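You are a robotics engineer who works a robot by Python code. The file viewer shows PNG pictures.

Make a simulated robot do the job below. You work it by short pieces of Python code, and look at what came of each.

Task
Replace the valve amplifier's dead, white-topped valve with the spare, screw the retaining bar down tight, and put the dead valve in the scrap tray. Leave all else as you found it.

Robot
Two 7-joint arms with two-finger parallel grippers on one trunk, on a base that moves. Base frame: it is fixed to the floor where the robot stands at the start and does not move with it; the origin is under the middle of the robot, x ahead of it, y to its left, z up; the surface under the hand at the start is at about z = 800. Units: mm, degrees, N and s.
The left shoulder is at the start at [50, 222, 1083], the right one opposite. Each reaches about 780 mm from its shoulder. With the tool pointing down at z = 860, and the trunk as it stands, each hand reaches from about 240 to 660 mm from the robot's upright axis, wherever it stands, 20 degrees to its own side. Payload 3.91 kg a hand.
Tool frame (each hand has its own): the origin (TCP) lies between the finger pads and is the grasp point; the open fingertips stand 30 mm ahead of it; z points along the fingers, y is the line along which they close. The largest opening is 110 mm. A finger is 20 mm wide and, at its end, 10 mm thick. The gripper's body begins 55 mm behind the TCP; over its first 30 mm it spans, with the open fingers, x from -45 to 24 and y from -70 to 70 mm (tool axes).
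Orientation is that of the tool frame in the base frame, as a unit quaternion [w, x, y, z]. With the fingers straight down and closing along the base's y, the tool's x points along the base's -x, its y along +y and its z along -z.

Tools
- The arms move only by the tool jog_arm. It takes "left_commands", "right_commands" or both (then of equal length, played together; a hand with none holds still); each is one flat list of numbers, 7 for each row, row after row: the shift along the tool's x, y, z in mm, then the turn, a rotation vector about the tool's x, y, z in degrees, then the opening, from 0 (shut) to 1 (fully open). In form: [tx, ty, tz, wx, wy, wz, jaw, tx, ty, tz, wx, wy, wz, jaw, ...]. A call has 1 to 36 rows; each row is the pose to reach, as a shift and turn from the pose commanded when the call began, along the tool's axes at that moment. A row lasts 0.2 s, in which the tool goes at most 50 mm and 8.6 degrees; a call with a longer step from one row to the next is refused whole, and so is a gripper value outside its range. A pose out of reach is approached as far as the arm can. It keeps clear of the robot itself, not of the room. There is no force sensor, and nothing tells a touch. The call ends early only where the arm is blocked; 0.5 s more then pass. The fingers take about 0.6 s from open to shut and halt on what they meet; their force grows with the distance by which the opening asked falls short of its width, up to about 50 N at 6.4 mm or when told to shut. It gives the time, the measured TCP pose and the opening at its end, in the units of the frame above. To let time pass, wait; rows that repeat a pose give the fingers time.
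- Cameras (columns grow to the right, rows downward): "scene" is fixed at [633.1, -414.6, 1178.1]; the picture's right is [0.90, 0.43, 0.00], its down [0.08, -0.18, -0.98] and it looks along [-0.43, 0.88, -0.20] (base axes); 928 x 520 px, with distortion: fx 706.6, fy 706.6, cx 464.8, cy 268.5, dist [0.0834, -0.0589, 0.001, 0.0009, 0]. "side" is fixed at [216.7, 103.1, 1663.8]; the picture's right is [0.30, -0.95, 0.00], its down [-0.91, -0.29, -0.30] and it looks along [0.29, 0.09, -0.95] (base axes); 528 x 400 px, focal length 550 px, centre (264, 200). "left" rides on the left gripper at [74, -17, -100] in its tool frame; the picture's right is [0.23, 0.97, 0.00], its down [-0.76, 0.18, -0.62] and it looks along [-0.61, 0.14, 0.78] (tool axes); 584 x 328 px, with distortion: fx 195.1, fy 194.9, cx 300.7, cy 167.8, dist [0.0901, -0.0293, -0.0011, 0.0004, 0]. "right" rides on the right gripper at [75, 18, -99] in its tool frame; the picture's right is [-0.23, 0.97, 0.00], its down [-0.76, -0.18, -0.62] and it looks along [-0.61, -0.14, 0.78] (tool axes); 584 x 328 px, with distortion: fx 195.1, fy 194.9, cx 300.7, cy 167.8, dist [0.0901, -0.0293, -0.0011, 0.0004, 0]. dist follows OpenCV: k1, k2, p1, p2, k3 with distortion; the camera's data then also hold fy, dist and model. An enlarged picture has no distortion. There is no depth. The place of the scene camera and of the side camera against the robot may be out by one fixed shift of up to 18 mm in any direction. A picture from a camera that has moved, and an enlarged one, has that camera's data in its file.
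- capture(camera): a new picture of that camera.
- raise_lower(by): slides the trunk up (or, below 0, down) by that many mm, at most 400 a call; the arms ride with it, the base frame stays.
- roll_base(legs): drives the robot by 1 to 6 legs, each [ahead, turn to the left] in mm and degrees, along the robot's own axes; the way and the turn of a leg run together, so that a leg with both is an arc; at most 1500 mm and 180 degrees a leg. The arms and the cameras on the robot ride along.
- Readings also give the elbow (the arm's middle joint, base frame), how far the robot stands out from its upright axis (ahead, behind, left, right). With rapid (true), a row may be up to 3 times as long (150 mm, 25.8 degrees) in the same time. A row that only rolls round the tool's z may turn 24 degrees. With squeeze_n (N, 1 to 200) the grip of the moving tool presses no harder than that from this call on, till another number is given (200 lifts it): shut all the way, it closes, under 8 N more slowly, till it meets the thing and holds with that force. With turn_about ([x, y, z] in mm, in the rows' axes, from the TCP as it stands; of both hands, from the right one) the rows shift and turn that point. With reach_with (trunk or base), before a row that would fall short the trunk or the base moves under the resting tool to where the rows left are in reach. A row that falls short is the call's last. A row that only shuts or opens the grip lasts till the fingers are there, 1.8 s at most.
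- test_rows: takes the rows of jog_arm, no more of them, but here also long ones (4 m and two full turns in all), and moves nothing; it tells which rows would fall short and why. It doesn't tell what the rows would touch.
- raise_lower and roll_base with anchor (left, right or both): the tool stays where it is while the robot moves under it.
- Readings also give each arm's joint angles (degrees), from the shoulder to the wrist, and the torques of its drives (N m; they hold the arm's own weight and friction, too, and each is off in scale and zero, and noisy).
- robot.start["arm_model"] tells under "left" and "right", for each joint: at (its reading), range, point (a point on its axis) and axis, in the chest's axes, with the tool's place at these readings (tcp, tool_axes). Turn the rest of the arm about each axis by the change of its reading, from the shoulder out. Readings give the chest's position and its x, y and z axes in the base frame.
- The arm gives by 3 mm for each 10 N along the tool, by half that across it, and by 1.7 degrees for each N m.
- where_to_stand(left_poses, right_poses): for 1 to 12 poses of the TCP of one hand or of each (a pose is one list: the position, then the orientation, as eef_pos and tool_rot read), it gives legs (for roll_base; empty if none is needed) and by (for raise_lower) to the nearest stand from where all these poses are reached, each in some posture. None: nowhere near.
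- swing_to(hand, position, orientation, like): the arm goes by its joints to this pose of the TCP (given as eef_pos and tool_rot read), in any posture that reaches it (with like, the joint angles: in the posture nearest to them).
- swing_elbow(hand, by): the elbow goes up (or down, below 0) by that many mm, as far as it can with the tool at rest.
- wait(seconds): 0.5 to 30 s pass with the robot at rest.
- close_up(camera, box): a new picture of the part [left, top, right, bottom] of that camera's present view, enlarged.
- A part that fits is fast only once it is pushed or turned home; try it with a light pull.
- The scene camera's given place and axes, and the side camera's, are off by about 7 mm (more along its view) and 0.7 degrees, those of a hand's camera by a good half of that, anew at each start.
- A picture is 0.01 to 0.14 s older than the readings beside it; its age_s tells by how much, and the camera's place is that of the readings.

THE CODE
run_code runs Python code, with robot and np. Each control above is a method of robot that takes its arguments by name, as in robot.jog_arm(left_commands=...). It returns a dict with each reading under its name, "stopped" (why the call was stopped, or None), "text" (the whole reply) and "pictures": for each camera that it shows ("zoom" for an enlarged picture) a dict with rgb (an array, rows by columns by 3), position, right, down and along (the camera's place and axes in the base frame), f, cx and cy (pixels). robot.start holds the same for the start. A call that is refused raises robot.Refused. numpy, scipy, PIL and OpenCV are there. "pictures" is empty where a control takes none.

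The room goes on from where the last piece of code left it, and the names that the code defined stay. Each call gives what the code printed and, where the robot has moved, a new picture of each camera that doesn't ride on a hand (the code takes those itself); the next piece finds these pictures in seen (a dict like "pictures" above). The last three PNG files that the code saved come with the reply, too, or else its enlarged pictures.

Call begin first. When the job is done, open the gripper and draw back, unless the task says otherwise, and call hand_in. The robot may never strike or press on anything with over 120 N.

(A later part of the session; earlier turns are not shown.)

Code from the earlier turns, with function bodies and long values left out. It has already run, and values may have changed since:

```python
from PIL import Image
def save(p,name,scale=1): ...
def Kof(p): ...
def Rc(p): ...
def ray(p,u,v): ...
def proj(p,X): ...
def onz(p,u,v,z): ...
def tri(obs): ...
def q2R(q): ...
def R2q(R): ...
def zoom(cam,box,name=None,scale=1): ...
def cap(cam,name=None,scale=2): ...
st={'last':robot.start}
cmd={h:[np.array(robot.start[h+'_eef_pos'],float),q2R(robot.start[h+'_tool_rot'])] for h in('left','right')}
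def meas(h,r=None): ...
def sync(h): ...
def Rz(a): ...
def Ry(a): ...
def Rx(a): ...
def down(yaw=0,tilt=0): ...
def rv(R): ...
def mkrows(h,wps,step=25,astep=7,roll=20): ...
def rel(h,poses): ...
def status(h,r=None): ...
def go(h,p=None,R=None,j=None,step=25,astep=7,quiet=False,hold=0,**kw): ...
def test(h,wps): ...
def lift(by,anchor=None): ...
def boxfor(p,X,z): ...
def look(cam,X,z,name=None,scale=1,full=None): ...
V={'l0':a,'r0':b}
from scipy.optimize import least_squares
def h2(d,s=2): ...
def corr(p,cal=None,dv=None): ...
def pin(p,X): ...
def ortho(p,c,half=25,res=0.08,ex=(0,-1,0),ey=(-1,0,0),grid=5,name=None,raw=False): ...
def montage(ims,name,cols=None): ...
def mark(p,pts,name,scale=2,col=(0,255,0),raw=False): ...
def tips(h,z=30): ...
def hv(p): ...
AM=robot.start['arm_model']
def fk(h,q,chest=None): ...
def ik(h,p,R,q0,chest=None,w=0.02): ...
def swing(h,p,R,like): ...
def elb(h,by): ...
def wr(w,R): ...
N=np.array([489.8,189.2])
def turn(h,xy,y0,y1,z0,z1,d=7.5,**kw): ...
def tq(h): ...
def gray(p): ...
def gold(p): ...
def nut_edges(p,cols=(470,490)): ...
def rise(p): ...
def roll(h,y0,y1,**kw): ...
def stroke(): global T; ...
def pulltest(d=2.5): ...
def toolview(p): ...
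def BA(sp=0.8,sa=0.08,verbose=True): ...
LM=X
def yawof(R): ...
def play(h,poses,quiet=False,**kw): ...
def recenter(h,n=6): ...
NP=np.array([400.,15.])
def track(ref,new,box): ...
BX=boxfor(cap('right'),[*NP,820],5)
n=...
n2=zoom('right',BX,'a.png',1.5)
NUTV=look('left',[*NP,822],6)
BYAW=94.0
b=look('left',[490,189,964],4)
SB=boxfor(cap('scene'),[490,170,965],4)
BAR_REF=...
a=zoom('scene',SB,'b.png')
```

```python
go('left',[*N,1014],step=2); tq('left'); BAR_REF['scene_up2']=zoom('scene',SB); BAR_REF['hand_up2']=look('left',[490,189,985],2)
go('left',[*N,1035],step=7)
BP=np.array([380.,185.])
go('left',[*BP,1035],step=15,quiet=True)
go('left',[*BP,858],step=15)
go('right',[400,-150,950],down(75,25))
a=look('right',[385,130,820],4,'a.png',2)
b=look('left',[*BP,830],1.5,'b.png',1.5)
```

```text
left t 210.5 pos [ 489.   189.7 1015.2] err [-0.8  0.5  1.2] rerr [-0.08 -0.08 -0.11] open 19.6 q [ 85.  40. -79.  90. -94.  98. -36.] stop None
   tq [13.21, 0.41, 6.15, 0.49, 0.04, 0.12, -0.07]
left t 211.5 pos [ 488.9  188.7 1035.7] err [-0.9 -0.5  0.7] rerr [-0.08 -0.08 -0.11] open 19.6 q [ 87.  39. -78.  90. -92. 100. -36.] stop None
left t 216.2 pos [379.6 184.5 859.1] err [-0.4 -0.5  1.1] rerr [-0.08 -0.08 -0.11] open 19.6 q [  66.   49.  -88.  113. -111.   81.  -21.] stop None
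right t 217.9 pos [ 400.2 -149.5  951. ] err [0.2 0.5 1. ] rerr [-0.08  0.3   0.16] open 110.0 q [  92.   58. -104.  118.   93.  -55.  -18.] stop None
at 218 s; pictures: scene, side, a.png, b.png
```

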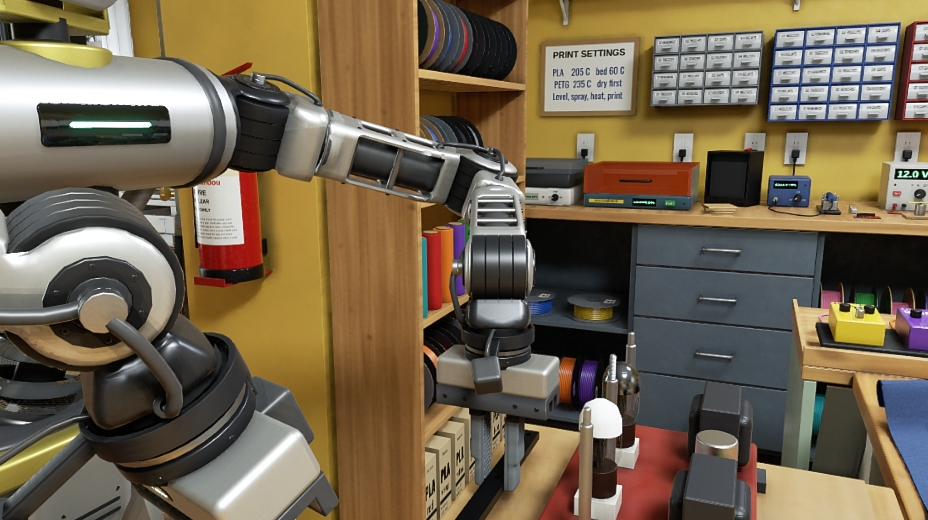

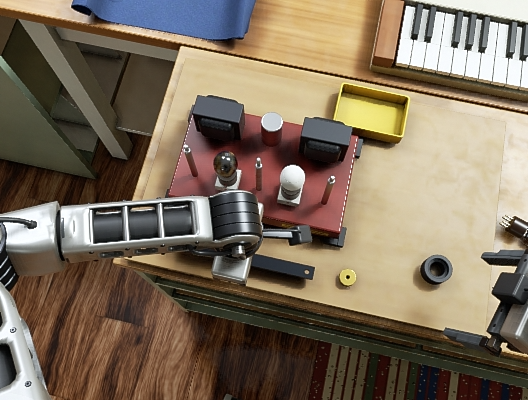

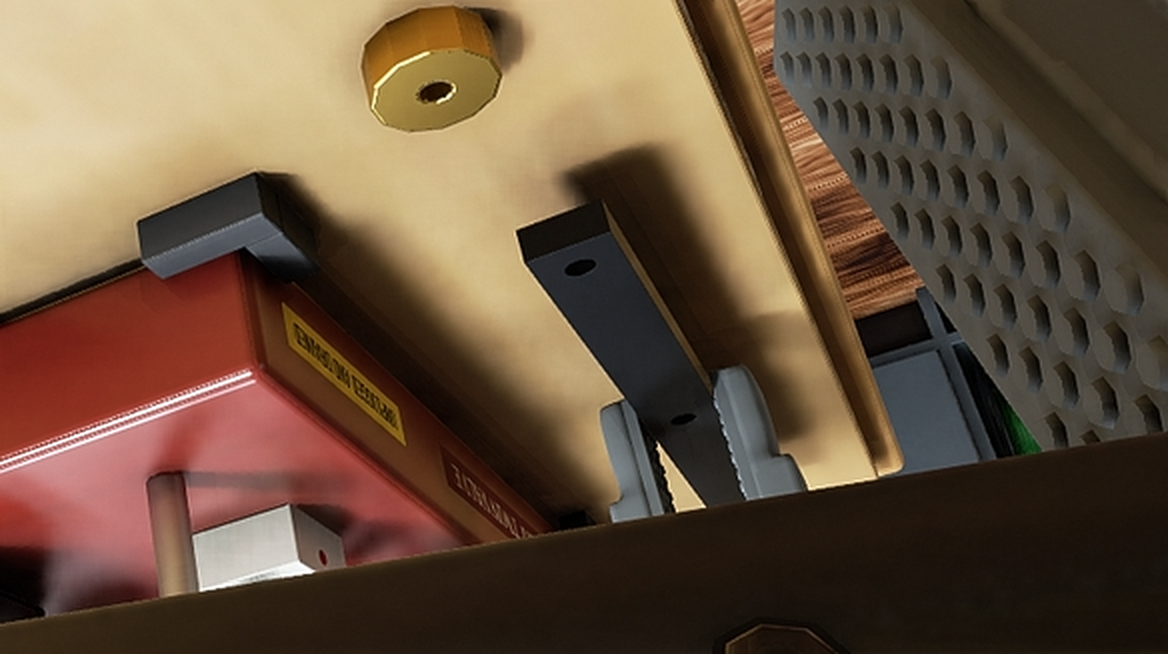

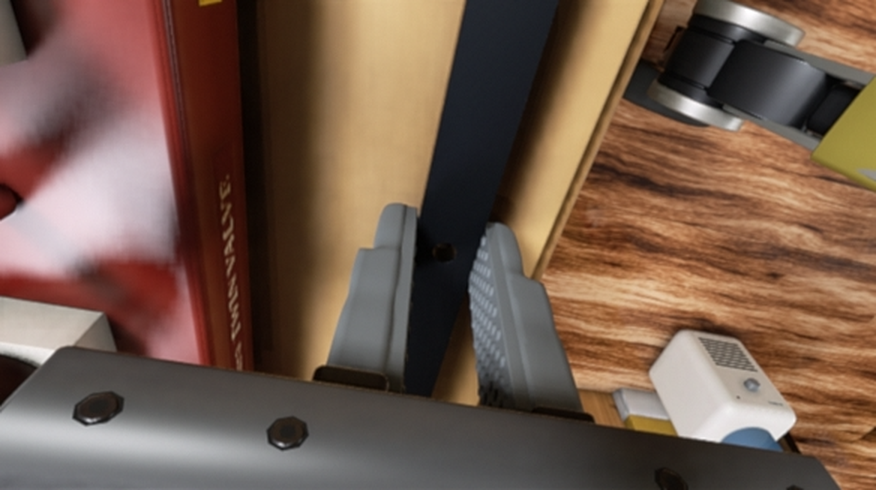

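```python
BX=boxfor(cap('right'),[385,130,820],4); ref=zoom('right',BX); ims=[]
for z in (848,845,843.5,842.5):
    go('left',[*BP,z],step=3,quiet=True); n=zoom('right',BX); print(z,meas('left')[0],track(ref,n,(255,98,310,140)),st['last']['left_joint torques'])
    ims.append(Image.fromarray(n['rgb'][40:260,230:420].astype(np.uint8)).resize((380,440),Image.LANCZOS))
montage(ims,'a.png')
```

```text
848 [379.7 184.5 848.9] (array([ -6.07, -23.31], dtype=float32), 0.86) [9.8, 1.82, 5.31, 2.58, -0.14, -0.04, 0.0]
845 [379.1 184.3 847. ] (array([ -6.81, -27.62], dtype=float32), 0.91) [9.77, 1.71, 5.27, 2.25, -0.13, -0.01, -0.05]
843.5 [379.8 184.9 844.3] (array([ -7.09, -28.44], dtype=float32), 0.95) [9.69, 1.62, 5.28, 2.16, -0.11, 0.0, -0.07]
842.5 [379.8 183.6 843.3] (array([ -7.79, -30.37], dtype=float32), 0.93) [9.99, 2.07, 5.23, 2.51, -0.1, 0.02, -0.03]
at 221 s; pictures: scene, side, a.png
```

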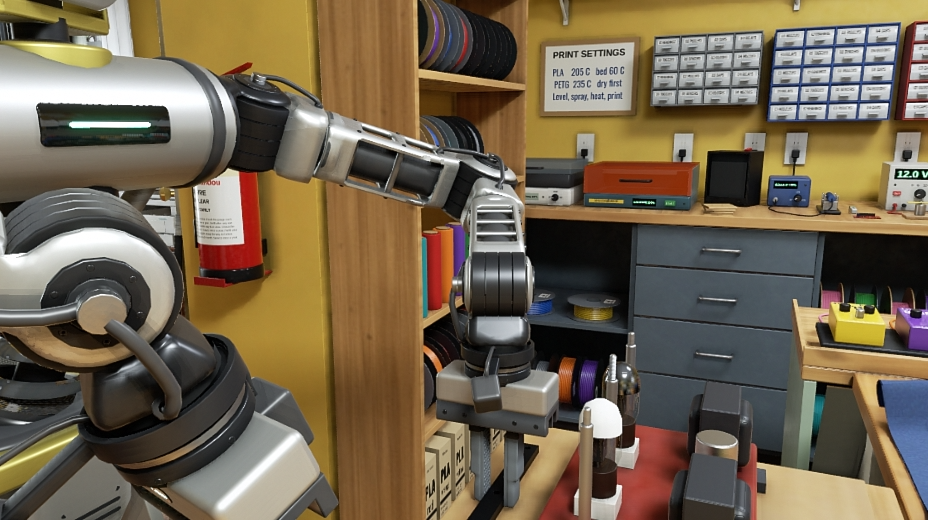

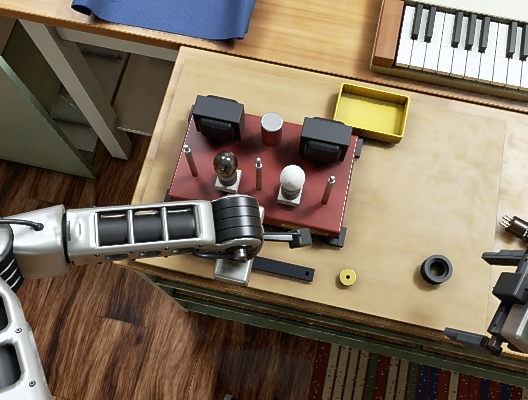

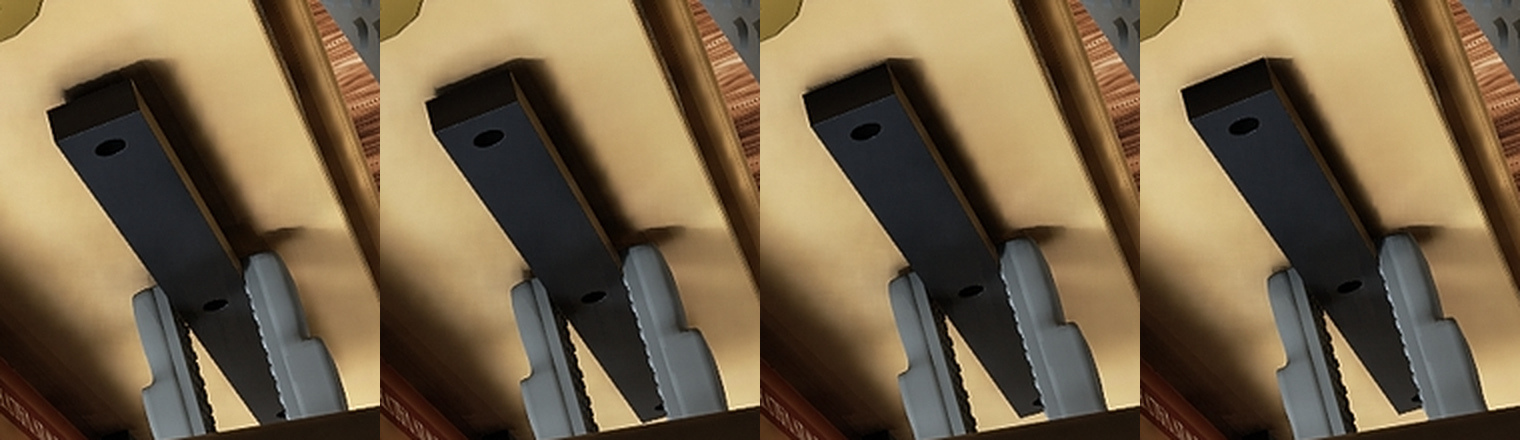

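```python
go('left',j=0.36,hold=2); n2=zoom('right',BX); print(track(n,n2,(247,68,302,110)))
go('left',[*BP,900],step=10,quiet=True); go('left',[*BP,1040],quiet=True)
go('right',[400,-260,1020],down(45,10),quiet=True)
go('left',[400,200,1060],down(4),j=1.0,quiet=True)
go('left',[600,100,1030],down(-20,30))
T0=look('left',[680,55,820],2.5,'a.png',2)
go('left',[440,330,1080],down(4),quiet=True)
T1=look('side',[680,55,820],5,'b.png',2)
D0=look('scene',[493,141,915],4.5,'c.png',1.3)
```

```text
left t 221.6 pos [379.9 183.6 843.3] err [-0.1 -1.4  0.8] rerr [-0.08 -0.08 -0.11] open 39.4 q [  66.   48.  -90.  111. -112.   79.  -21.] stop None
(array([-0.02, -0.02], dtype=float32), 1.0)
left t 232.0 pos [ 597.5  101.8 1029.9] err [-2.5  1.8 -0.1] rerr [ 0.03 -0.14  0.22] open 109.8 q [  83.   29.  -77.   82. -114.   73. -146.] stop None
at 235 s; pictures: scene, side, a.png, b.png, c.png
```

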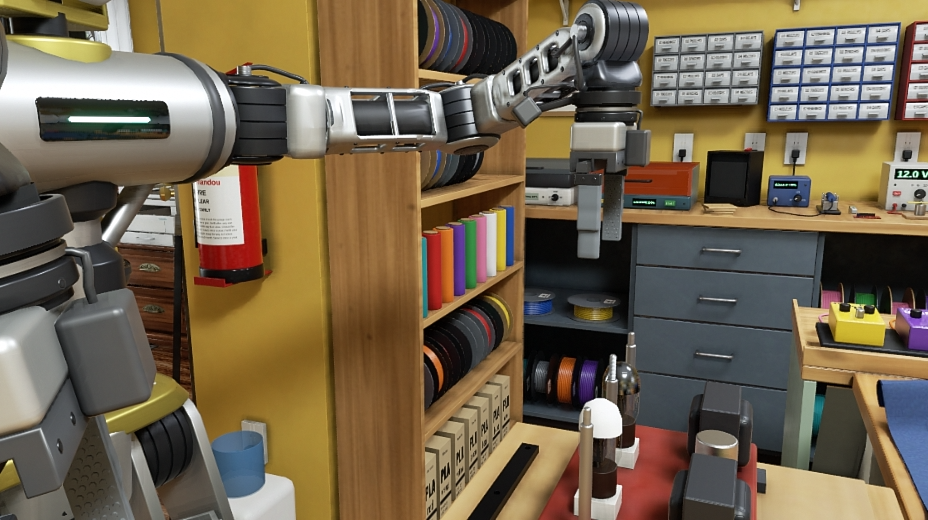

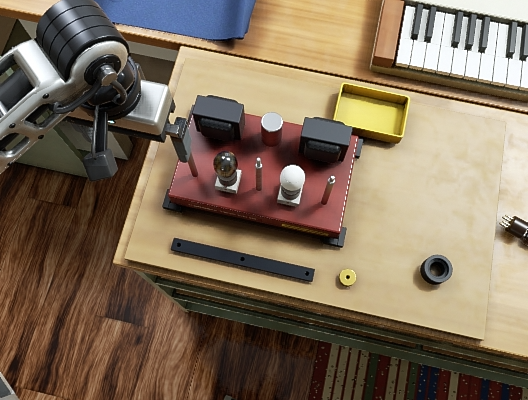

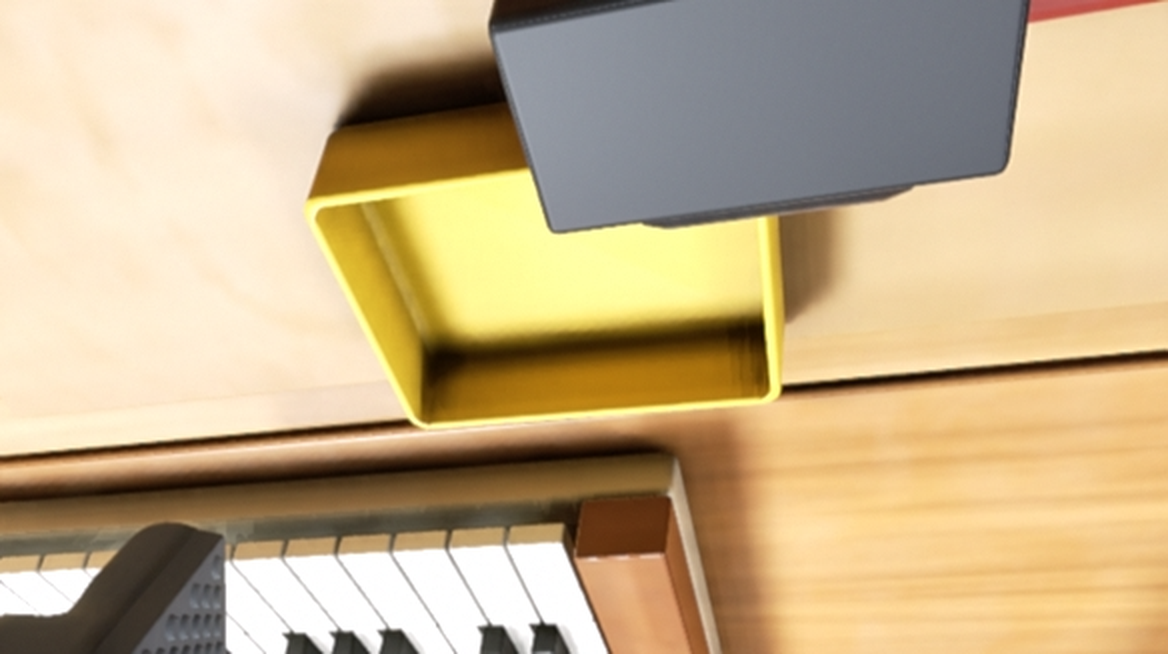

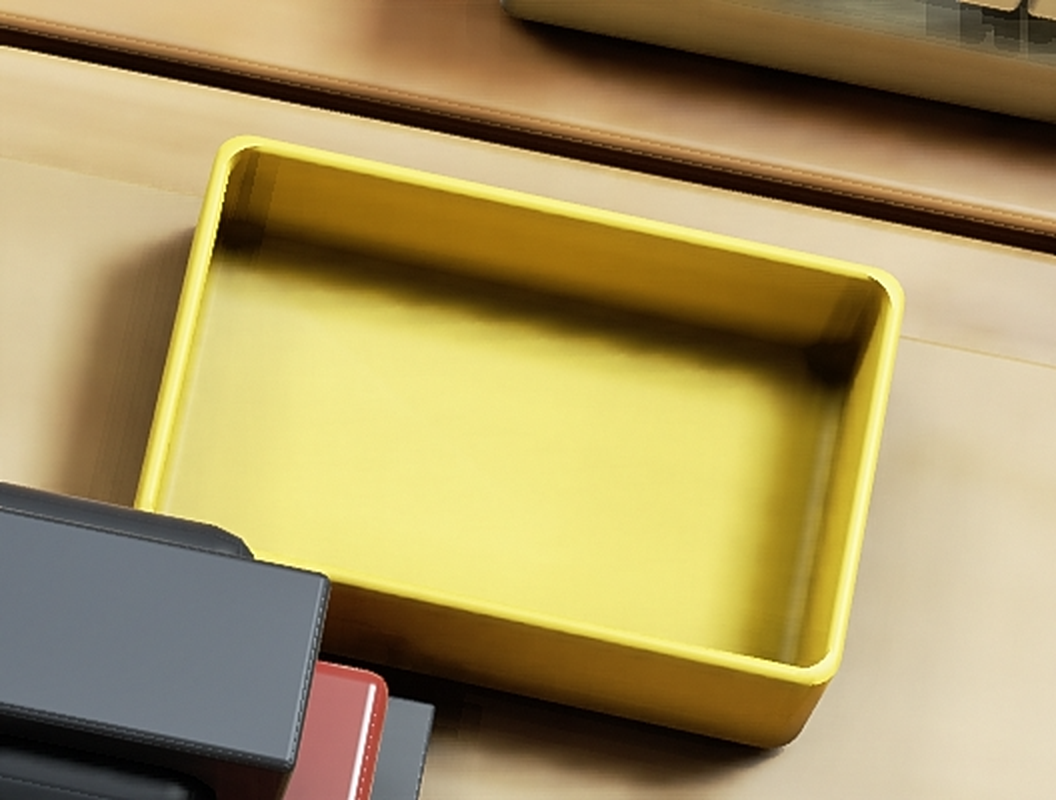

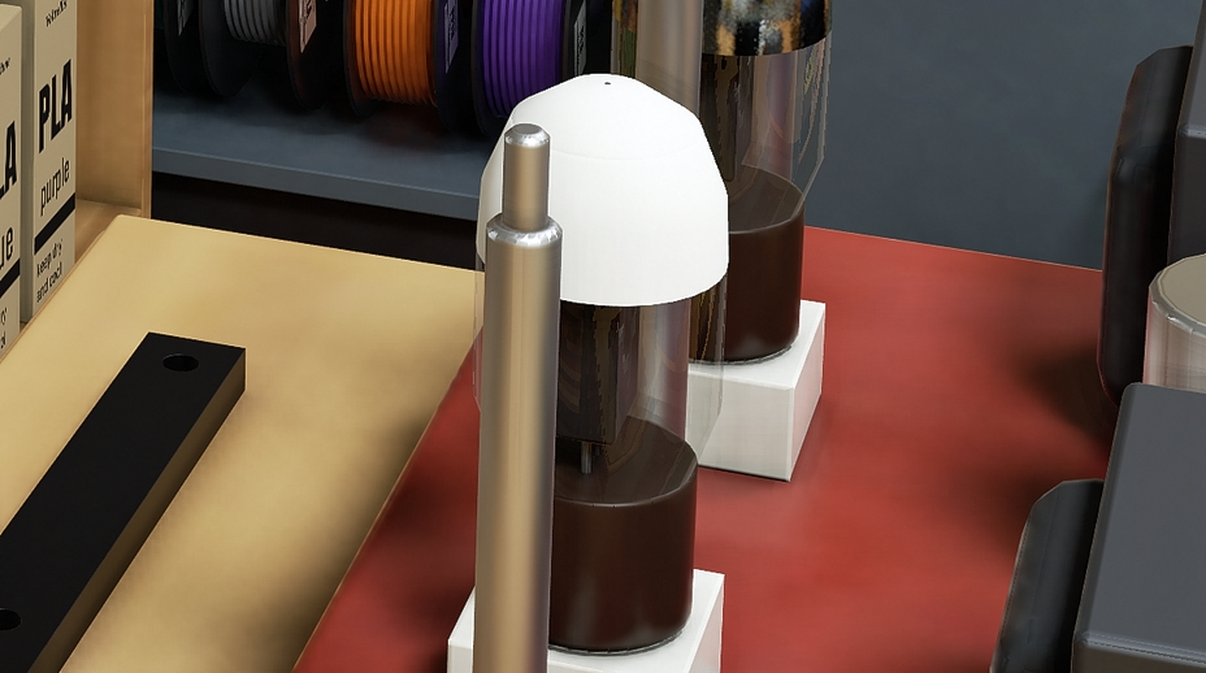

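```python
def t2(obs): 
    X,e=tri([(corr(p),(u+.5)/s-.5,(v+.5)/s-.5) for p,u,v,s in obs]); return X,e
TR={k:t2([(T0,*a,2),(T1,*b,2)]) for k,a,b in [('FR',(305,203),(832,690)),('BR',(415,430),(910,274)),('BL',(782,402),(226,131))]}
for k in TR: print(k,*TR[k])
print(np.linalg.norm(TR['FR'][0]-TR['BR'][0]),np.linalg.norm(TR['BL'][0]-TR['BR'][0]))
print('transformer corner',t2([(T0,551,233,2),(T1,331,574,2)]))
SV=look('side',[493,141,920],6)
mid=(LM['sC']+LM['sR'])/2; print(mid)
u=(LM['sL']-LM['sR'])[:2]; u/=np.linalg.norm(u); AY=np.array([*u,0]); AX=np.array([u[1],-u[0],0]); print(AX,AY)
sock=(LM['dRB']+LM['dLB'])/2-18*AX; print('socket',sock, (sock-LM['sC'])@AY,(sock-LM['sC'])@AX)
d=sock-corr(D0)['position']; d[2]=0; d/=np.linalg.norm(d)
I1=ortho(D0,[sock[0],sock[1],910],(35,55),res=0.125,ex=(d[1],-d[0],0),ey=(0,0,-1))
I2=ortho(SV,[sock[0],sock[1],872],(40,40),res=0.1)
montage([I1,I2],'a.png')
# spare
pa=t2([(V['r0'],436,254,2),(V['r4'],283,256,2)]); print(pa)
I3=ortho(V['r0'],[560,-260,820],(70,35),res=0.12); I4=ortho(V['r4'],[560,-260,820],(70,35),res=0.12); montage([I3,I4],'b.png',1)
```

```text
FR [651.01 -12.97 839.01] [1.5 1.5]
BR [727.97  -8.6  842.61] [0.83 0.83]
BL [718.58 110.51 845.69] [1.02 1.02]
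77.16695980046077 119.51876519825153
transformer corner (array([604.91,  75.06, 920.97]), array([0.41, 0.41]))
[493.39 136.94 973.83]
[1.   0.07 0.  ] [-0.07  1.    0.  ]
socket [491.62 140.54 872.57] -48.81819217485724 -1.6236690504051234
(array([ 543.25, -295.49,  820.4 ]), array([0.35, 0.35]))
at 235 s; pictures: a.png, b.png
```

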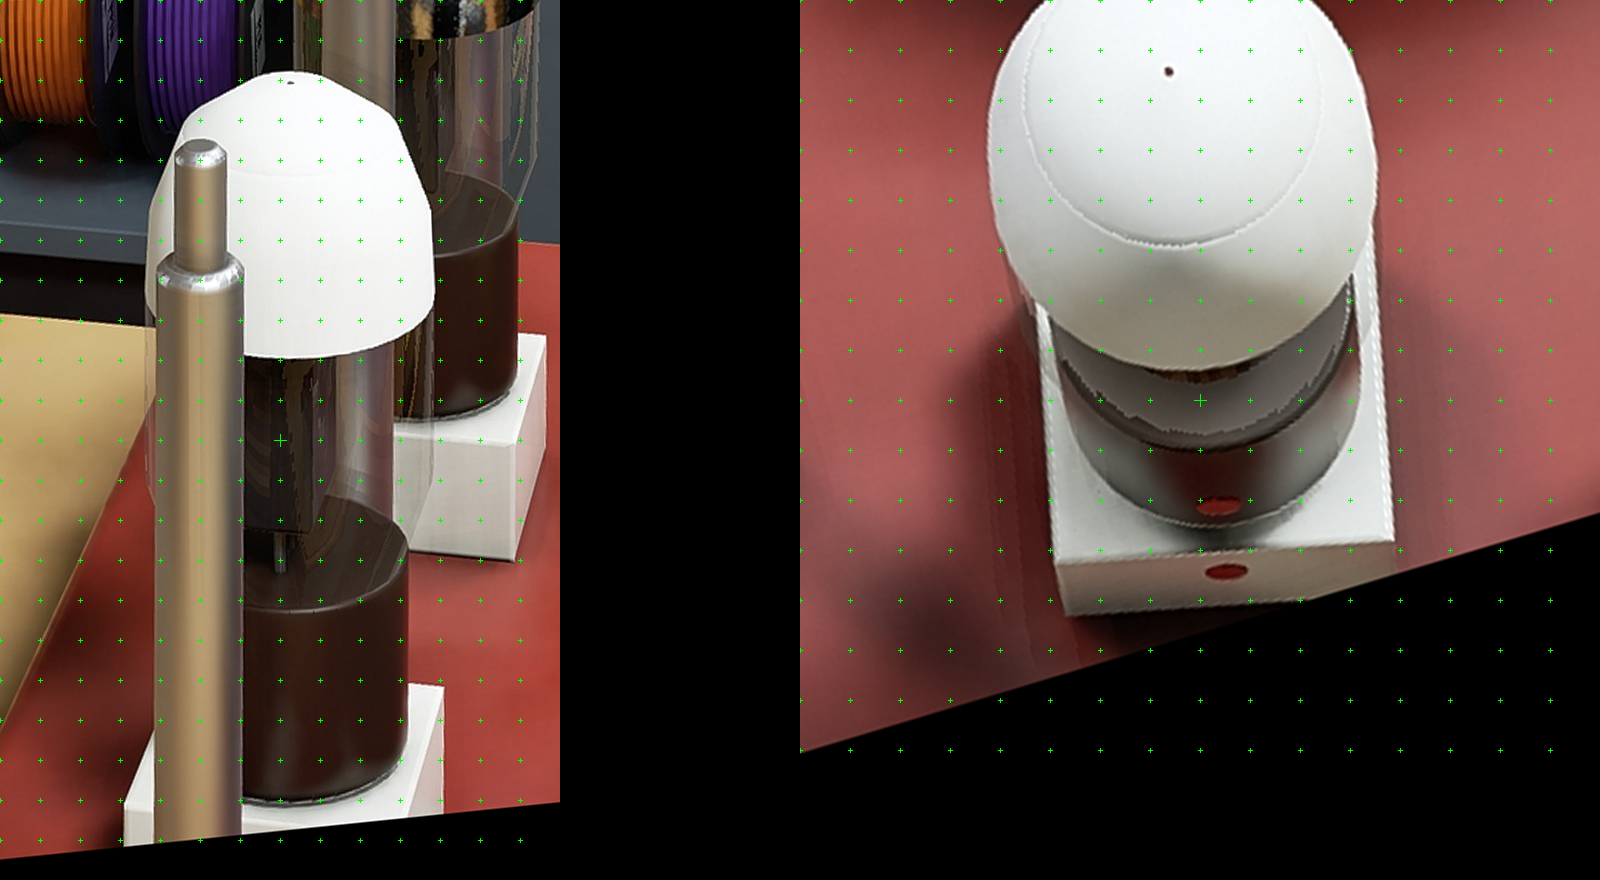

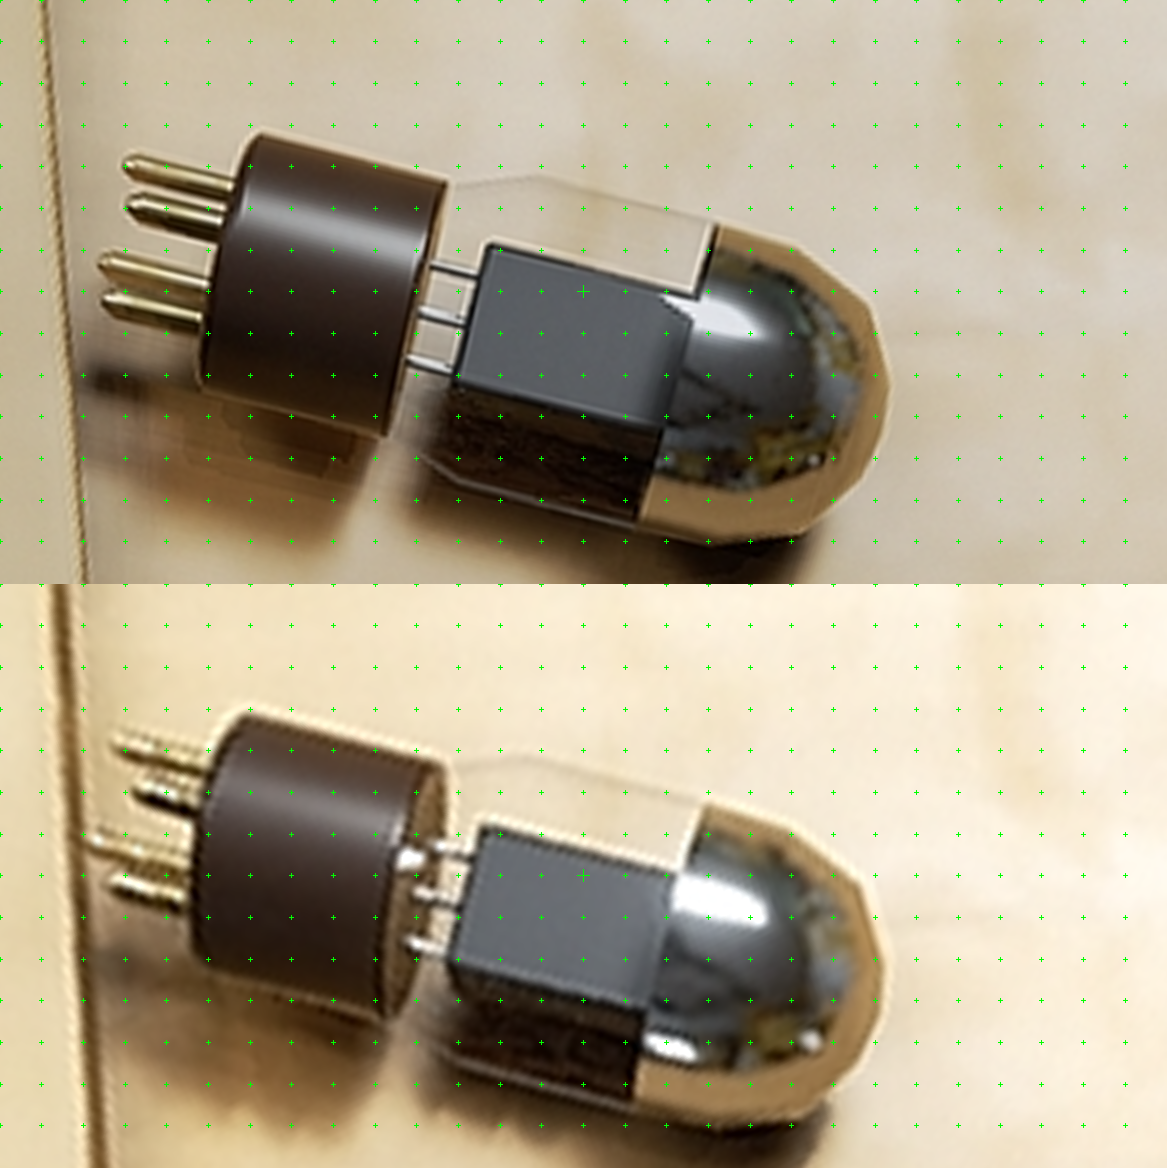

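```python
test('right',[([260,-330,1020],down(90,0))])
go('right',[270,-340,1000],down(90,0))
a=cap('right','a.png',2); a['cam']='right'; B0=a
go('right',[270,-340,940],down(60,0))
b=cap('right','b.png',2); b['cam']='right'; B1=b
for nm,hand,pose in [('L35','left',[[685,60,833],down(-86,35)]),('R35','right',[[685,38,833],down(94,35)])]:
    r=robot.where_to_stand(**{hand+'_poses':[[*pose[0],*R2q(pose[1])]]}); print(nm,r['text'])
```

```text
every row is in reach
right t 237.0 pos [ 268.5 -341.1 1000.6] err [-1.5 -1.1  0.6] rerr [-0.16 -0.    0.16] open 110.0 q [ 103.   95. -100.  138.   91.  -93.  -48.] stop None
right t 238.5 pos [ 269.4 -342.5  940.8] err [-0.6 -2.5  0.8] rerr [ 0.06 -0.1  -0.16] open 110.0 q [  94.   94. -106.  137.   81.  -82.  -17.] stop None
L35 legs: [[0.0, -60.0]]
by: -200.0
R35 legs: [[0.0, 60.0]]
by: -200.0
at 239 s; pictures: scene, side, a.png, b.png
```

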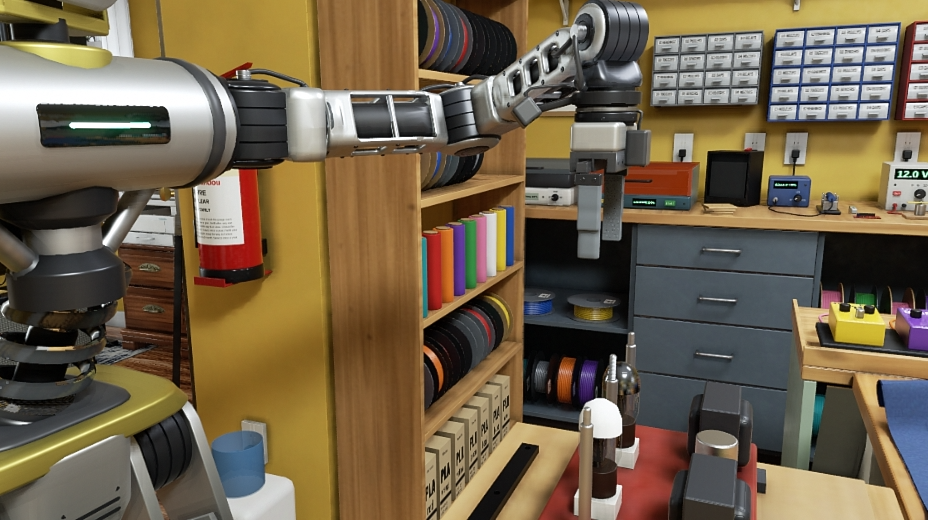

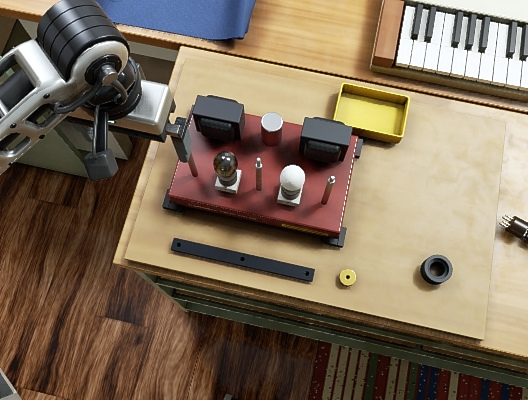

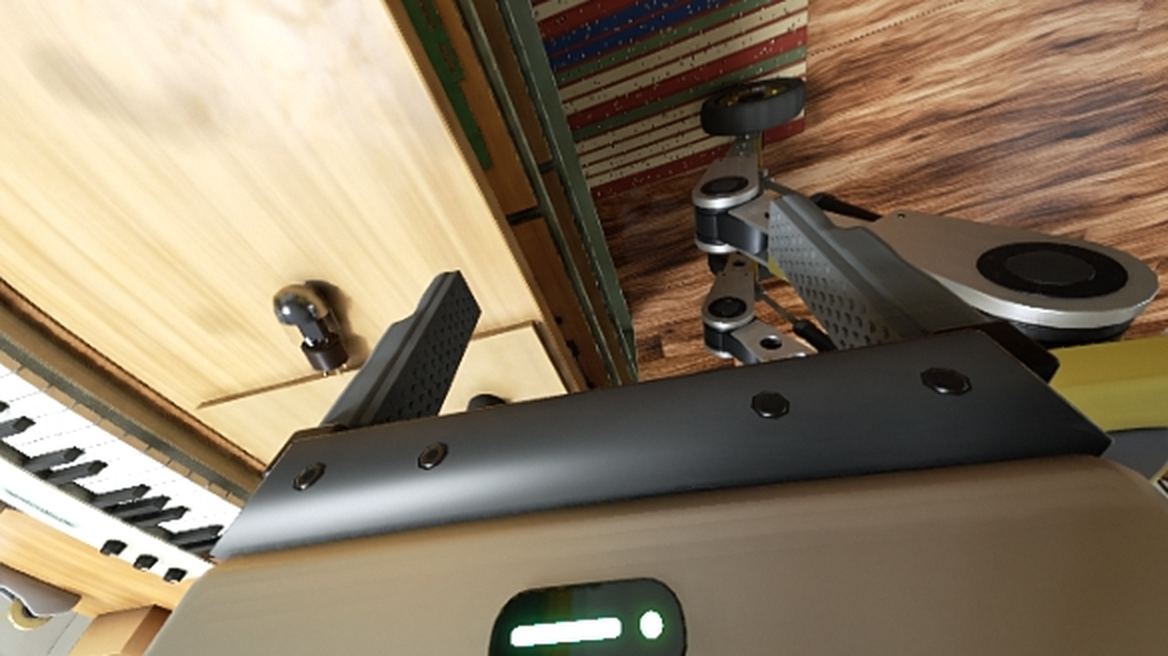

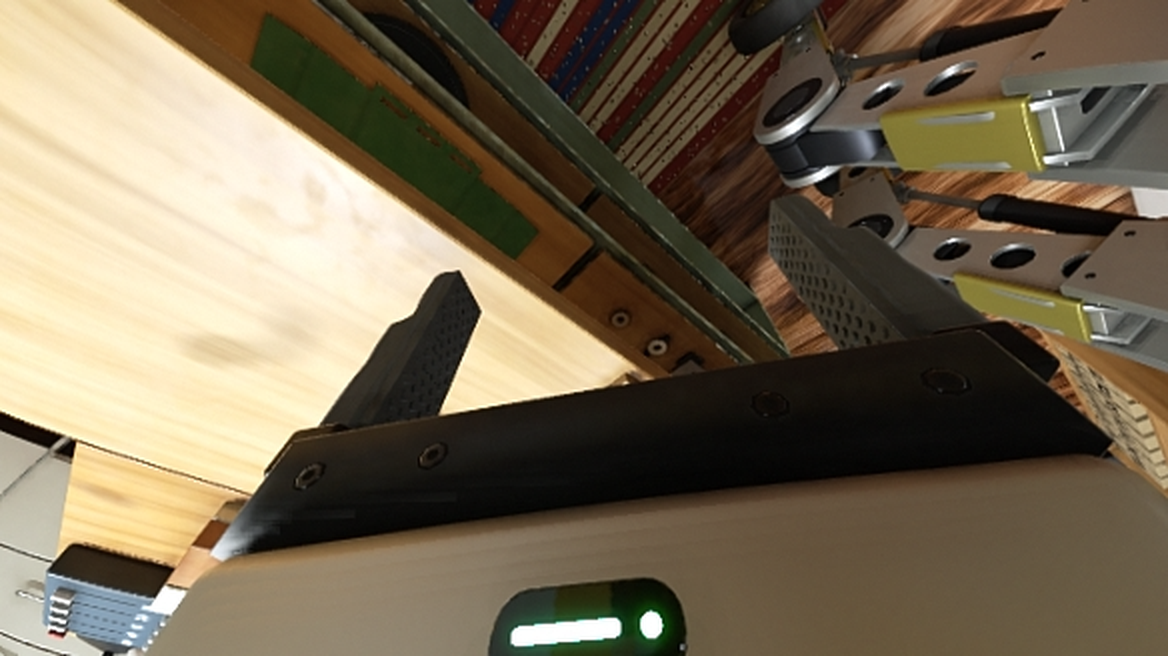

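```python
print('knee centre',t2([(B0,725,187,2),(B1,797,97,2)]))
k=t2([(B0,725,187,2),(B1,797,97,2)])[0]
print('knee front',onz(corr(B0),693/2,195/2,k[2]))
print('wheel front',onz(corr(B0),701/2,118/2,100),'wheel back',onz(corr(B0),805/2,97/2,100))
print('rail pt',t2([(B0,553,165,2),(B1,597,192,2)]), t2([(B0,540,212,2),(B1,596,250,2)]))
for z in (0,100,200,300,400): print(z,onz(corr(B0),585/2,180/2,z),onz(corr(B0),635/2,340/2,z))
print('table edge',onz(corr(B0),385/2,0,801),onz(corr(B0),535/2,305/2,801))
```

```text
knee centre (array([ 51.08, -54.56, 192.39]), array([1.9, 1.9]))
knee front [120.35 -50.71 192.39]
wheel front [  77.57 -179.56  100.  ] wheel back [-139.84 -163.94  100.  ]
rail pt (array([ 375.15, -243.09,  417.05]), array([1.14, 1.14])) (array([ 372.81, -244.57,  620.26]), array([1.59, 1.59]))
0 [373.42 -83.37   0.  ] [337.63 503.63   0.  ]
100 [ 362.84 -112.92  100.  ] [330.3  420.85 100.  ]
200 [ 352.26 -142.46  200.  ] [322.97 338.08 200.  ]
300 [ 341.68 -172.01  300.  ] [315.63 255.3  300.  ]
400 [ 331.11 -201.55  400.  ] [308.3  172.53 400.  ]
table edge [ 374.55 -437.94  801.  ] [ 362.2  -222.36  801.  ]
at 239 s; pictures: none, as the robot has not moved
```

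```python
go('right',[290,-340,1020],down(60,0),quiet=True); go('right',[400,-260,1020],down(45,10))
A=np.array([493.2,139.8,921.]); RG=down(4,65); zt=RG[:,2]
test('left',[([400,200,1080],down(4)),([420,135,1030],down(4,35)),(A-90*zt+[0,0,30],RG),(A-90*zt,RG),(A-19*zt,RG)])
go('left',[400,200,1080],down(4),quiet=True)
go('left',[420,135,1030],down(4,35),j=0.47); print(st['last']['left_elbow'])
go('left',A-90*zt+[0,0,30],RG); print(st['last']['left_elbow'])
go('left',A-75*zt,RG); print(st['last']['text'])
b=look('left',[493,140,905],2.2,'a.png',2)
```

```text
right t 241.5 pos [ 398.7 -261.6 1022.2] err [-1.3 -1.6  2.2] rerr [-0.2   0.11 -0.16] open 110.0 q [ 97.  69. -92. 119.  93. -83.   5.] stop None
left hand would fall short: row 5 (row 5: joint 3, 5 at its end (1 is at the shoulder); short by 48.0 mm and 0.0 degrees; another posture of the arm reaches the last pose; with reach_with the robot looks for a place from which the rows are in reach)
left t 244.6 pos [ 419.4  135.  1029.6] err [-0.6  0.  -0.4] rerr [-0.14 -0.17  0.28] open 54.6 q [  86.   44.  -85.  131. -126.   94.  -90.] stop None
[278.2, 411.2, 1168.2]
left t 246.3 pos [410.2 134.  990.9] err [-1.63 -0.11  1.86] rerr [ 0.02  0.01 -0.19] open 51.4 q [ 108.   24. -137.  140. -163.   96.  -44.] stop None
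[317.7, 332.9, 1251.5]
left t 247.2 pos [424.3 135.  950.7] err [-1.09 -0.06 -2.  ] rerr [ 0.04  0.16 -0.03] open 51.4 q [ 108.   15. -147.  133. -164.   92.  -33.] stop None
clock: 247.2
left_eef_pos: [424.3, 135.0, 950.7]
left_tool_rot: [0.536, -0.029, 0.844, 0.019]
left_opening: 51.4
left_joint angles: [107.6, 14.8, -146.7, 132.9, -164.5, 91.6, -32.6]
left_joint torques: [10.59, 1.06, 3.3, 1.12, -0.49, 0.73, -0.09]
left_elbow: [331.1, 288.1, 1255.4]
right_eef_pos: [398.4, -261.3, 1022.7]
right_tool_rot: [0.081, -0.381, 0.921, 0.031]
right_opening: 110.0
right_joint angles: [98.0, 68.7, -93.7, 119.1, 93.4, -82.1, 5.4]
right_joint torques: [9.21, -2.25, 6.73, -0.24, 0.03, 0.13, 0.16]
right_elbow: [173.2, -494.1, 1196.2]
left joints allow a turn about the tool's z of: [140.0, -200.0]
trunk travel left (down, up): [-423.0, 60.0]
robot x, y, heading: [0.0, -0.2, 0.1]
stands out: [457.0, 293.0, 354.0, 555.0]
chest position: [0.4, 0.1, 1181.7]
chest axes: [[1.0, 0.0001, 0.0], [-0.0001, 1.0, -0.0002], [0.0, 0.0002, 1.0]]
at 247 s; pictures: scene, side, a.png
```

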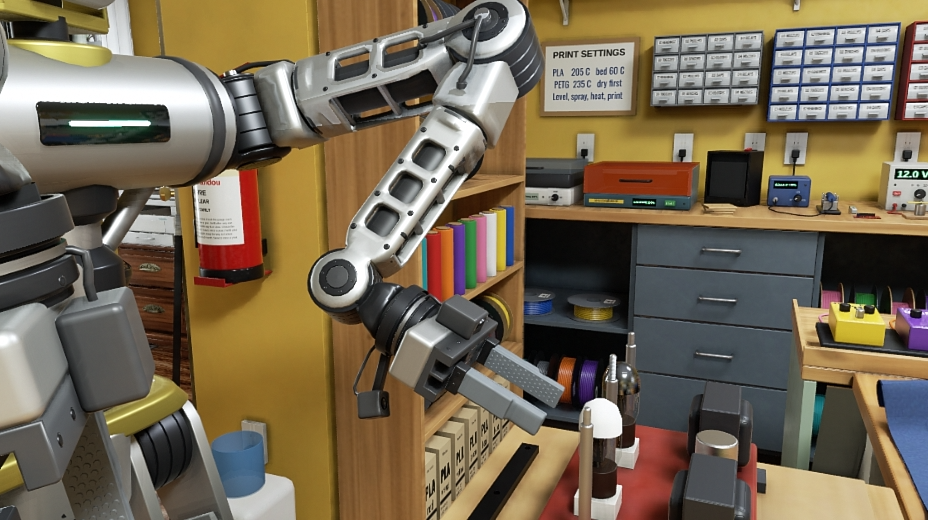

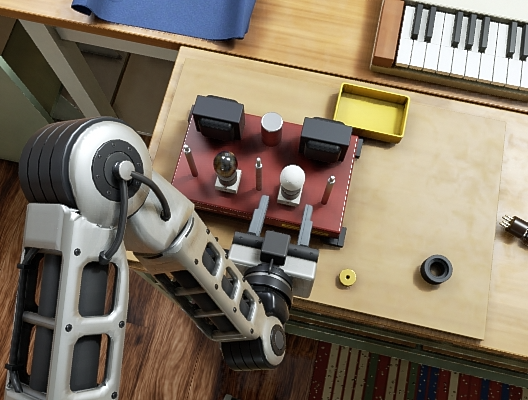

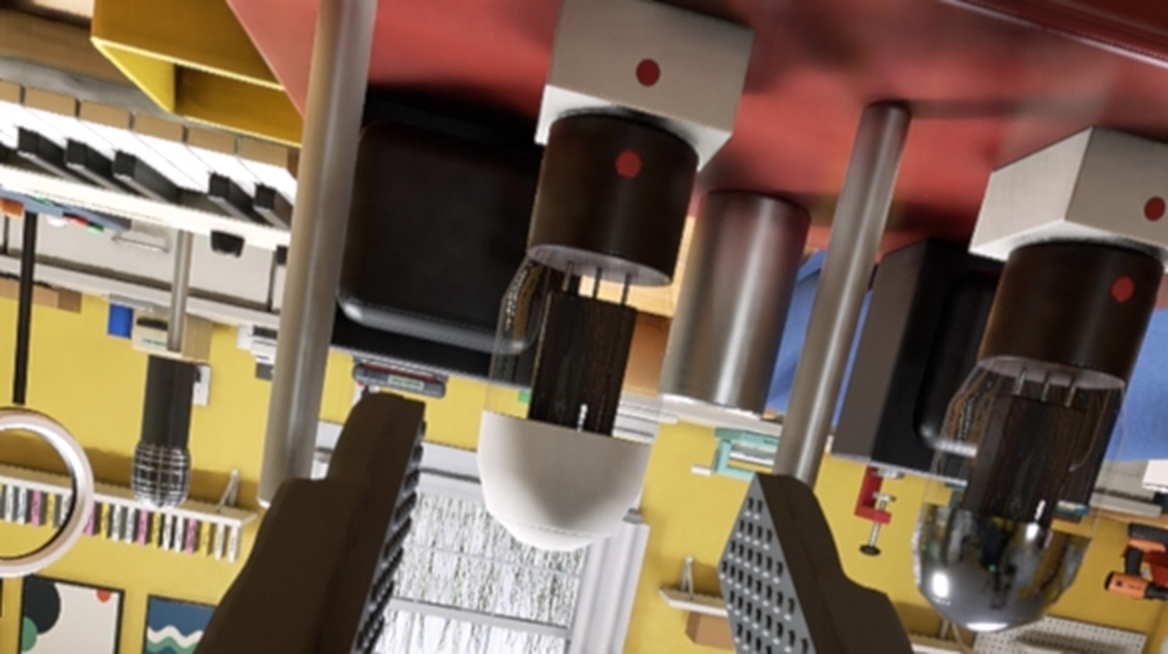

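```python
DEAD_FRONT=b
go('left',A-90*zt+[0,0,50],RG)
def family(h,p,R,chest,n=60,seed=0):
    rng=np.random.default_rng(seed); lo,hi=np.array(AM[h]['range']).T; out=[]
    for i in range(n):
        q0=rng.uniform(lo,hi); q0[1]=rng.uniform(-20,88); q,e=ik(h,p,R,q0,chest,w=0.005)
        if e<0.5: out.append((np.minimum(q-lo,hi-q).min(),q,fk(h,q,chest)[2][3]))
    out.sort(key=lambda x:-x[0]); return out
for cz in (1185,1080,1000):
    print(cz)
    for m,q,e in family('left',A-19*zt,RG,np.array([0,0,cz]),30)[:7]: print('  ',round(m),q.round(0),e.round(0))
```

```text
left t 248.2 pos [ 409.5  133.1 1009.4] err [-2.33 -1.01  0.36] rerr [0.08 0.26 0.13] open 51.4 q [ 118.   18. -141.  141. -157.   91.  -36.] stop None
1185
   23 [  5.  15. -31. 121. -25. -66.  41.] [ 92. 287. 897.]
   23 [ 21.  32. -51. 121. -20. -75.  64.] [155. 365. 945.]
   23 [ 28.  36. -60. 121. -18. -78.  72.] [178. 383. 969.]
   23 [ 49.  41. -83. 121. -12. -82.  89.] [ 230.  405. 1032.]
   23 [  70.   40. -106.  121.   -5.  -84.  105.] [ 272.  400. 1096.]
   6 [  16.   28.  -45.  121.  158.   73. -122.] [137. 348. 929.]
   0 [ -8. -23.  -7. 121. -23. -48.  -3.] [ 34. 104. 912.]
1080
   13 [ 25.  21. -36. 131. -12. -89.  43.] [182. 316. 829.]
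   13 [ 10.  -7. -19. 131. -23. -79.  12.] [121. 180. 793.]
   13 [ 38.  33. -51. 131.  -5. -92.  60.] [218. 373. 885.]
   13 [ 66.  43. -81. 131.   7. -92.  85.] [262. 411. 988.]
   13 [  85.   43. -101.  131.   13.  -89.   99.] [ 280.  411. 1055.]
   13 [ 103.   38. -120.  131.   18.  -85.  113.] [ 292.  391. 1125.]
   4 [  15.    5.  -25.  131.  160.   84. -156.] [143. 238. 797.]
1000
   11 [  30.    2.  -24.  133.  -15. -101.   20.] [216. 224. 752.]
   11 [ 80.  43. -77. 133.  23. -96.  83.] [279. 410. 964.]
   11 [ 95.  44. -93. 133.  28. -92.  93.] [ 278.  414. 1019.]
   11 [ 114.   41. -113.  133. -146.   84.  -74.] [ 270.  402. 1091.]
   11 [  99.   44.  -97.  133. -151.   90.  -84.] [ 277.  413. 1033.]
   11 [ 129.   34. -128.  133.   37.  -76.  117.] [ 258.  374. 1151.]
   11 [  48.   28.  -44.  133.    5. -104.   53.] [261. 350. 831.]
at 248 s; pictures: scene, side
```

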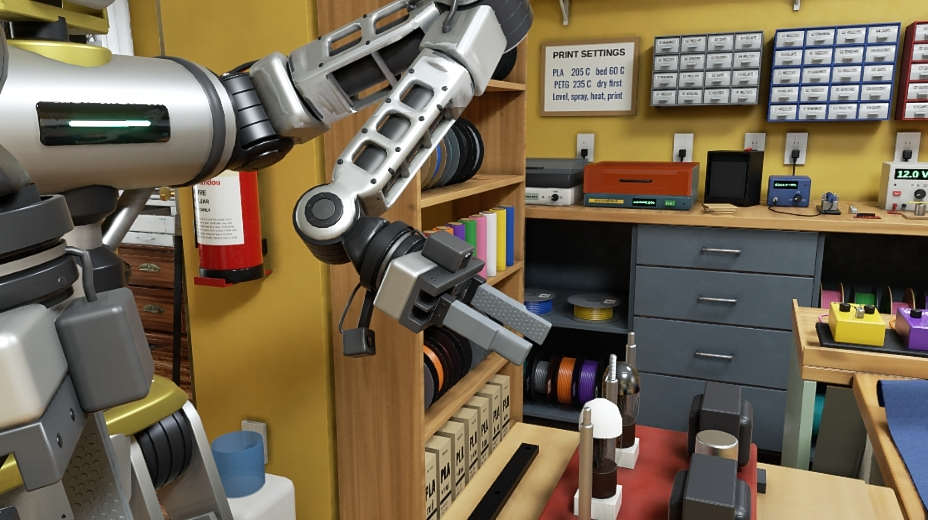

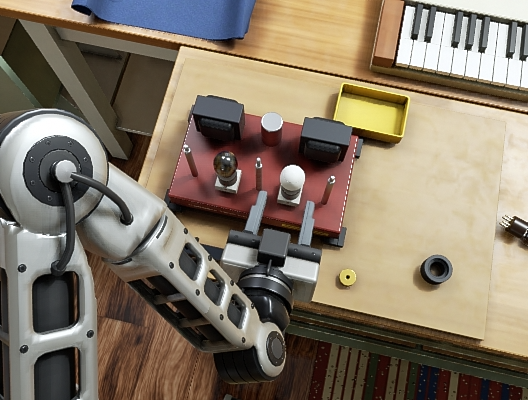

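```python
def best(h,p,R,chest,q0):
    lo,hi=np.array(AM[h]['range']).T
    def f(q):
        a,b,_=fk(h,q,chest); m=np.minimum(q-lo,hi-q); return np.r_[a-p,5*rv(b.T@R),0.05*np.maximum(0,35-m),0.002*(q-q0)]
    s=least_squares(f,np.clip(q0,lo+1,hi-1),bounds=(lo,hi)); q=s.x
    return q,np.linalg.norm(s.fun[:6]),np.minimum(q-lo,hi-q).min(),fk(h,q,chest)[2][3]
q0=np.array(st['last']['left_joint angles'])
for cz in (1185,1100,1040):
    for t,yw in ((65,4),(55,4),(55,-8),(50,4)):
        R=down(yw,t); q,e,m,el=best('left',A-19*R[:,2],R,np.array([0,0,cz]),q0); print(cz,t,yw,q.round(0),round(e,1),round(m),el.round(0))
for cx,cz in ((130,1185),(130,1120),(150,1150)):
    for t in (-25,-35):
        R=down(94,t); q,e,m,el=best('left',np.array([685,60,832])-19*R[:,2],R,np.array([cx,0,cz]),np.array([80,30,-80,60,-100,70,-40.])); print('tray',cx,cz,t,q.round(0),round(e,1),round(m),el.round(0))
```

```text
1185 65 4 [ 106.   15. -147.  121. -164.   82.  -35.] 9.3 0 [ 335.  286. 1247.]
1185 55 4 [  91.   35. -122.  121. -164.   78.  -65.] 0.0 0 [ 302.  381. 1178.]
1185 55 -8 [ 103.   36. -134.  122. -164.   62.  -65.] 15.5 0 [ 297.  384. 1227.]
1185 50 4 [  91.   37. -119.  120. -157.   75.  -70.] 0.0 7 [ 299.  387. 1179.]
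1100 65 4 [ 103.   35. -125.  129. -164.   85.  -62.] 0.0 0 [ 298.  382. 1145.]
1100 55 4 [ 103.   39. -117.  128. -150.   79.  -72.] 0.0 14 [ 289.  395. 1146.]
1100 55 -8 [  99.   48. -113.  130. -154.   67.  -86.] 0.0 10 [ 260.  433. 1124.]
1100 50 4 [ 104.   39. -115.  126. -142.   76.  -76.] 0.0 18 [ 286.  397. 1151.]
1040 65 4 [ 112.   38. -120.  132. -153.   83.  -68.] 0.0 11 [ 282.  392. 1122.]
1040 55 4 [ 113.   40. -114.  129. -138.   78.  -76.] 0.0 15 [ 274.  400. 1126.]
1040 55 -8 [ 111.   49. -113.  131. -141.   66.  -89.] 0.0 13 [ 249.  434. 1108.]
1040 50 4 [ 114.   40. -112.  127. -131.   76.  -81.] 0.0 17 [ 272.  401. 1130.]
tray 130 1185 -25 [ 66.  20. -78.  59. -91.  65. -54.] 0.0 43 [ 443.  307. 1072.]
tray 130 1185 -35 [ 61.  23. -72.  58. -85.  62. -63.] 0.0 46 [ 430.  320. 1055.]
tray 130 1120 -25 [ 72.  23. -77.  66. -89.  71. -49.] 0.0 44 [ 449.  322. 1036.]
tray 130 1120 -35 [ 67.  26. -72.  66. -84.  67. -55.] 0.0 48 [ 436.  338. 1018.]
tray 150 1150 -25 [ 69.  26. -79.  71. -91.  67. -47.] 0.0 48 [ 459.  333. 1052.]
tray 150 1150 -35 [ 63.  29. -73.  71. -85.  63. -54.] 0.0 52 [ 444.  348. 1034.]
at 248 s; pictures: none, as the robot has not moved
```

```python
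RG=down(4,57); zt=RG[:,2]
go('left',[425,135,1010],RG)
go('right',[400,-260,1080],down(45,10),quiet=True)
r=lift(-120,'left'); print(r['text'])
test('left',[(A-75*zt,RG),(A-19*zt,RG),(A-19*zt+[0,0,40],RG),(A-19*zt+[-30,0,140],RG)])
```

```text
left t 249.0 pos [ 423.4  134.4 1009.2] err [-1.6 -0.6 -0.8] rerr [-0.08 -0.03 -0.  ] open 51.4 q [ 122.   24. -139.  138. -149.   79.  -44.] stop None
left t 252.6 pos [ 424.7  134.6 1011.2] err [-0.3 -0.4  1.2] rerr [-0.13 -0.13  0.1 ] open 51.4 q [ 143.   32. -130.  139. -124.   70.  -62.] stop None
right t 252.6 pos [ 399.3 -260.4  960.1] err [-0.7 -0.4 -2.7] rerr [-0.17  0.   -0.06] open 110.0 q [105.  67. -90. 117. 100. -89.   5.] stop None
clock: 252.6
left_eef_pos: [424.7, 134.6, 1011.2]
left_tool_rot: [0.478, -0.032, 0.878, 0.016]
left_opening: 51.4
left_joint angles: [143.2, 31.6, -129.5, 139.3, -124.2, 70.2, -61.9]
left_joint torques: [7.49, -0.94, 3.25, -2.36, -0.9, 0.55, 0.0]
left_elbow: [217.4, 366.3, 1265.6]
right_eef_pos: [399.3, -260.4, 960.1]
right_tool_rot: [0.08, -0.381, 0.921, 0.032]
right_opening: 110.0
right_joint angles: [104.7, 67.2, -90.2, 116.6, 100.1, -89.4, 5.2]
right_joint torques: [9.23, -3.11, 6.52, -0.34, -0.01, 0.14, 0.15]
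right_elbow: [179.2, -489.1, 1097.5]
trunk travel left (down, up): [-303.0, 180.0]
robot x, y, heading: [0.0, -0.2, 0.1]
stands out: [456.0, 293.0, 436.0, 551.0]
chest position: [0.5, 0.3, 1062.9]
chest axes: [[1.0, 0.0, 0.0], [0.0, 1.0, 0.0], [0.0, 0.0, 1.0]]
every row is in reach
at 253 s; pictures: scene, side
```

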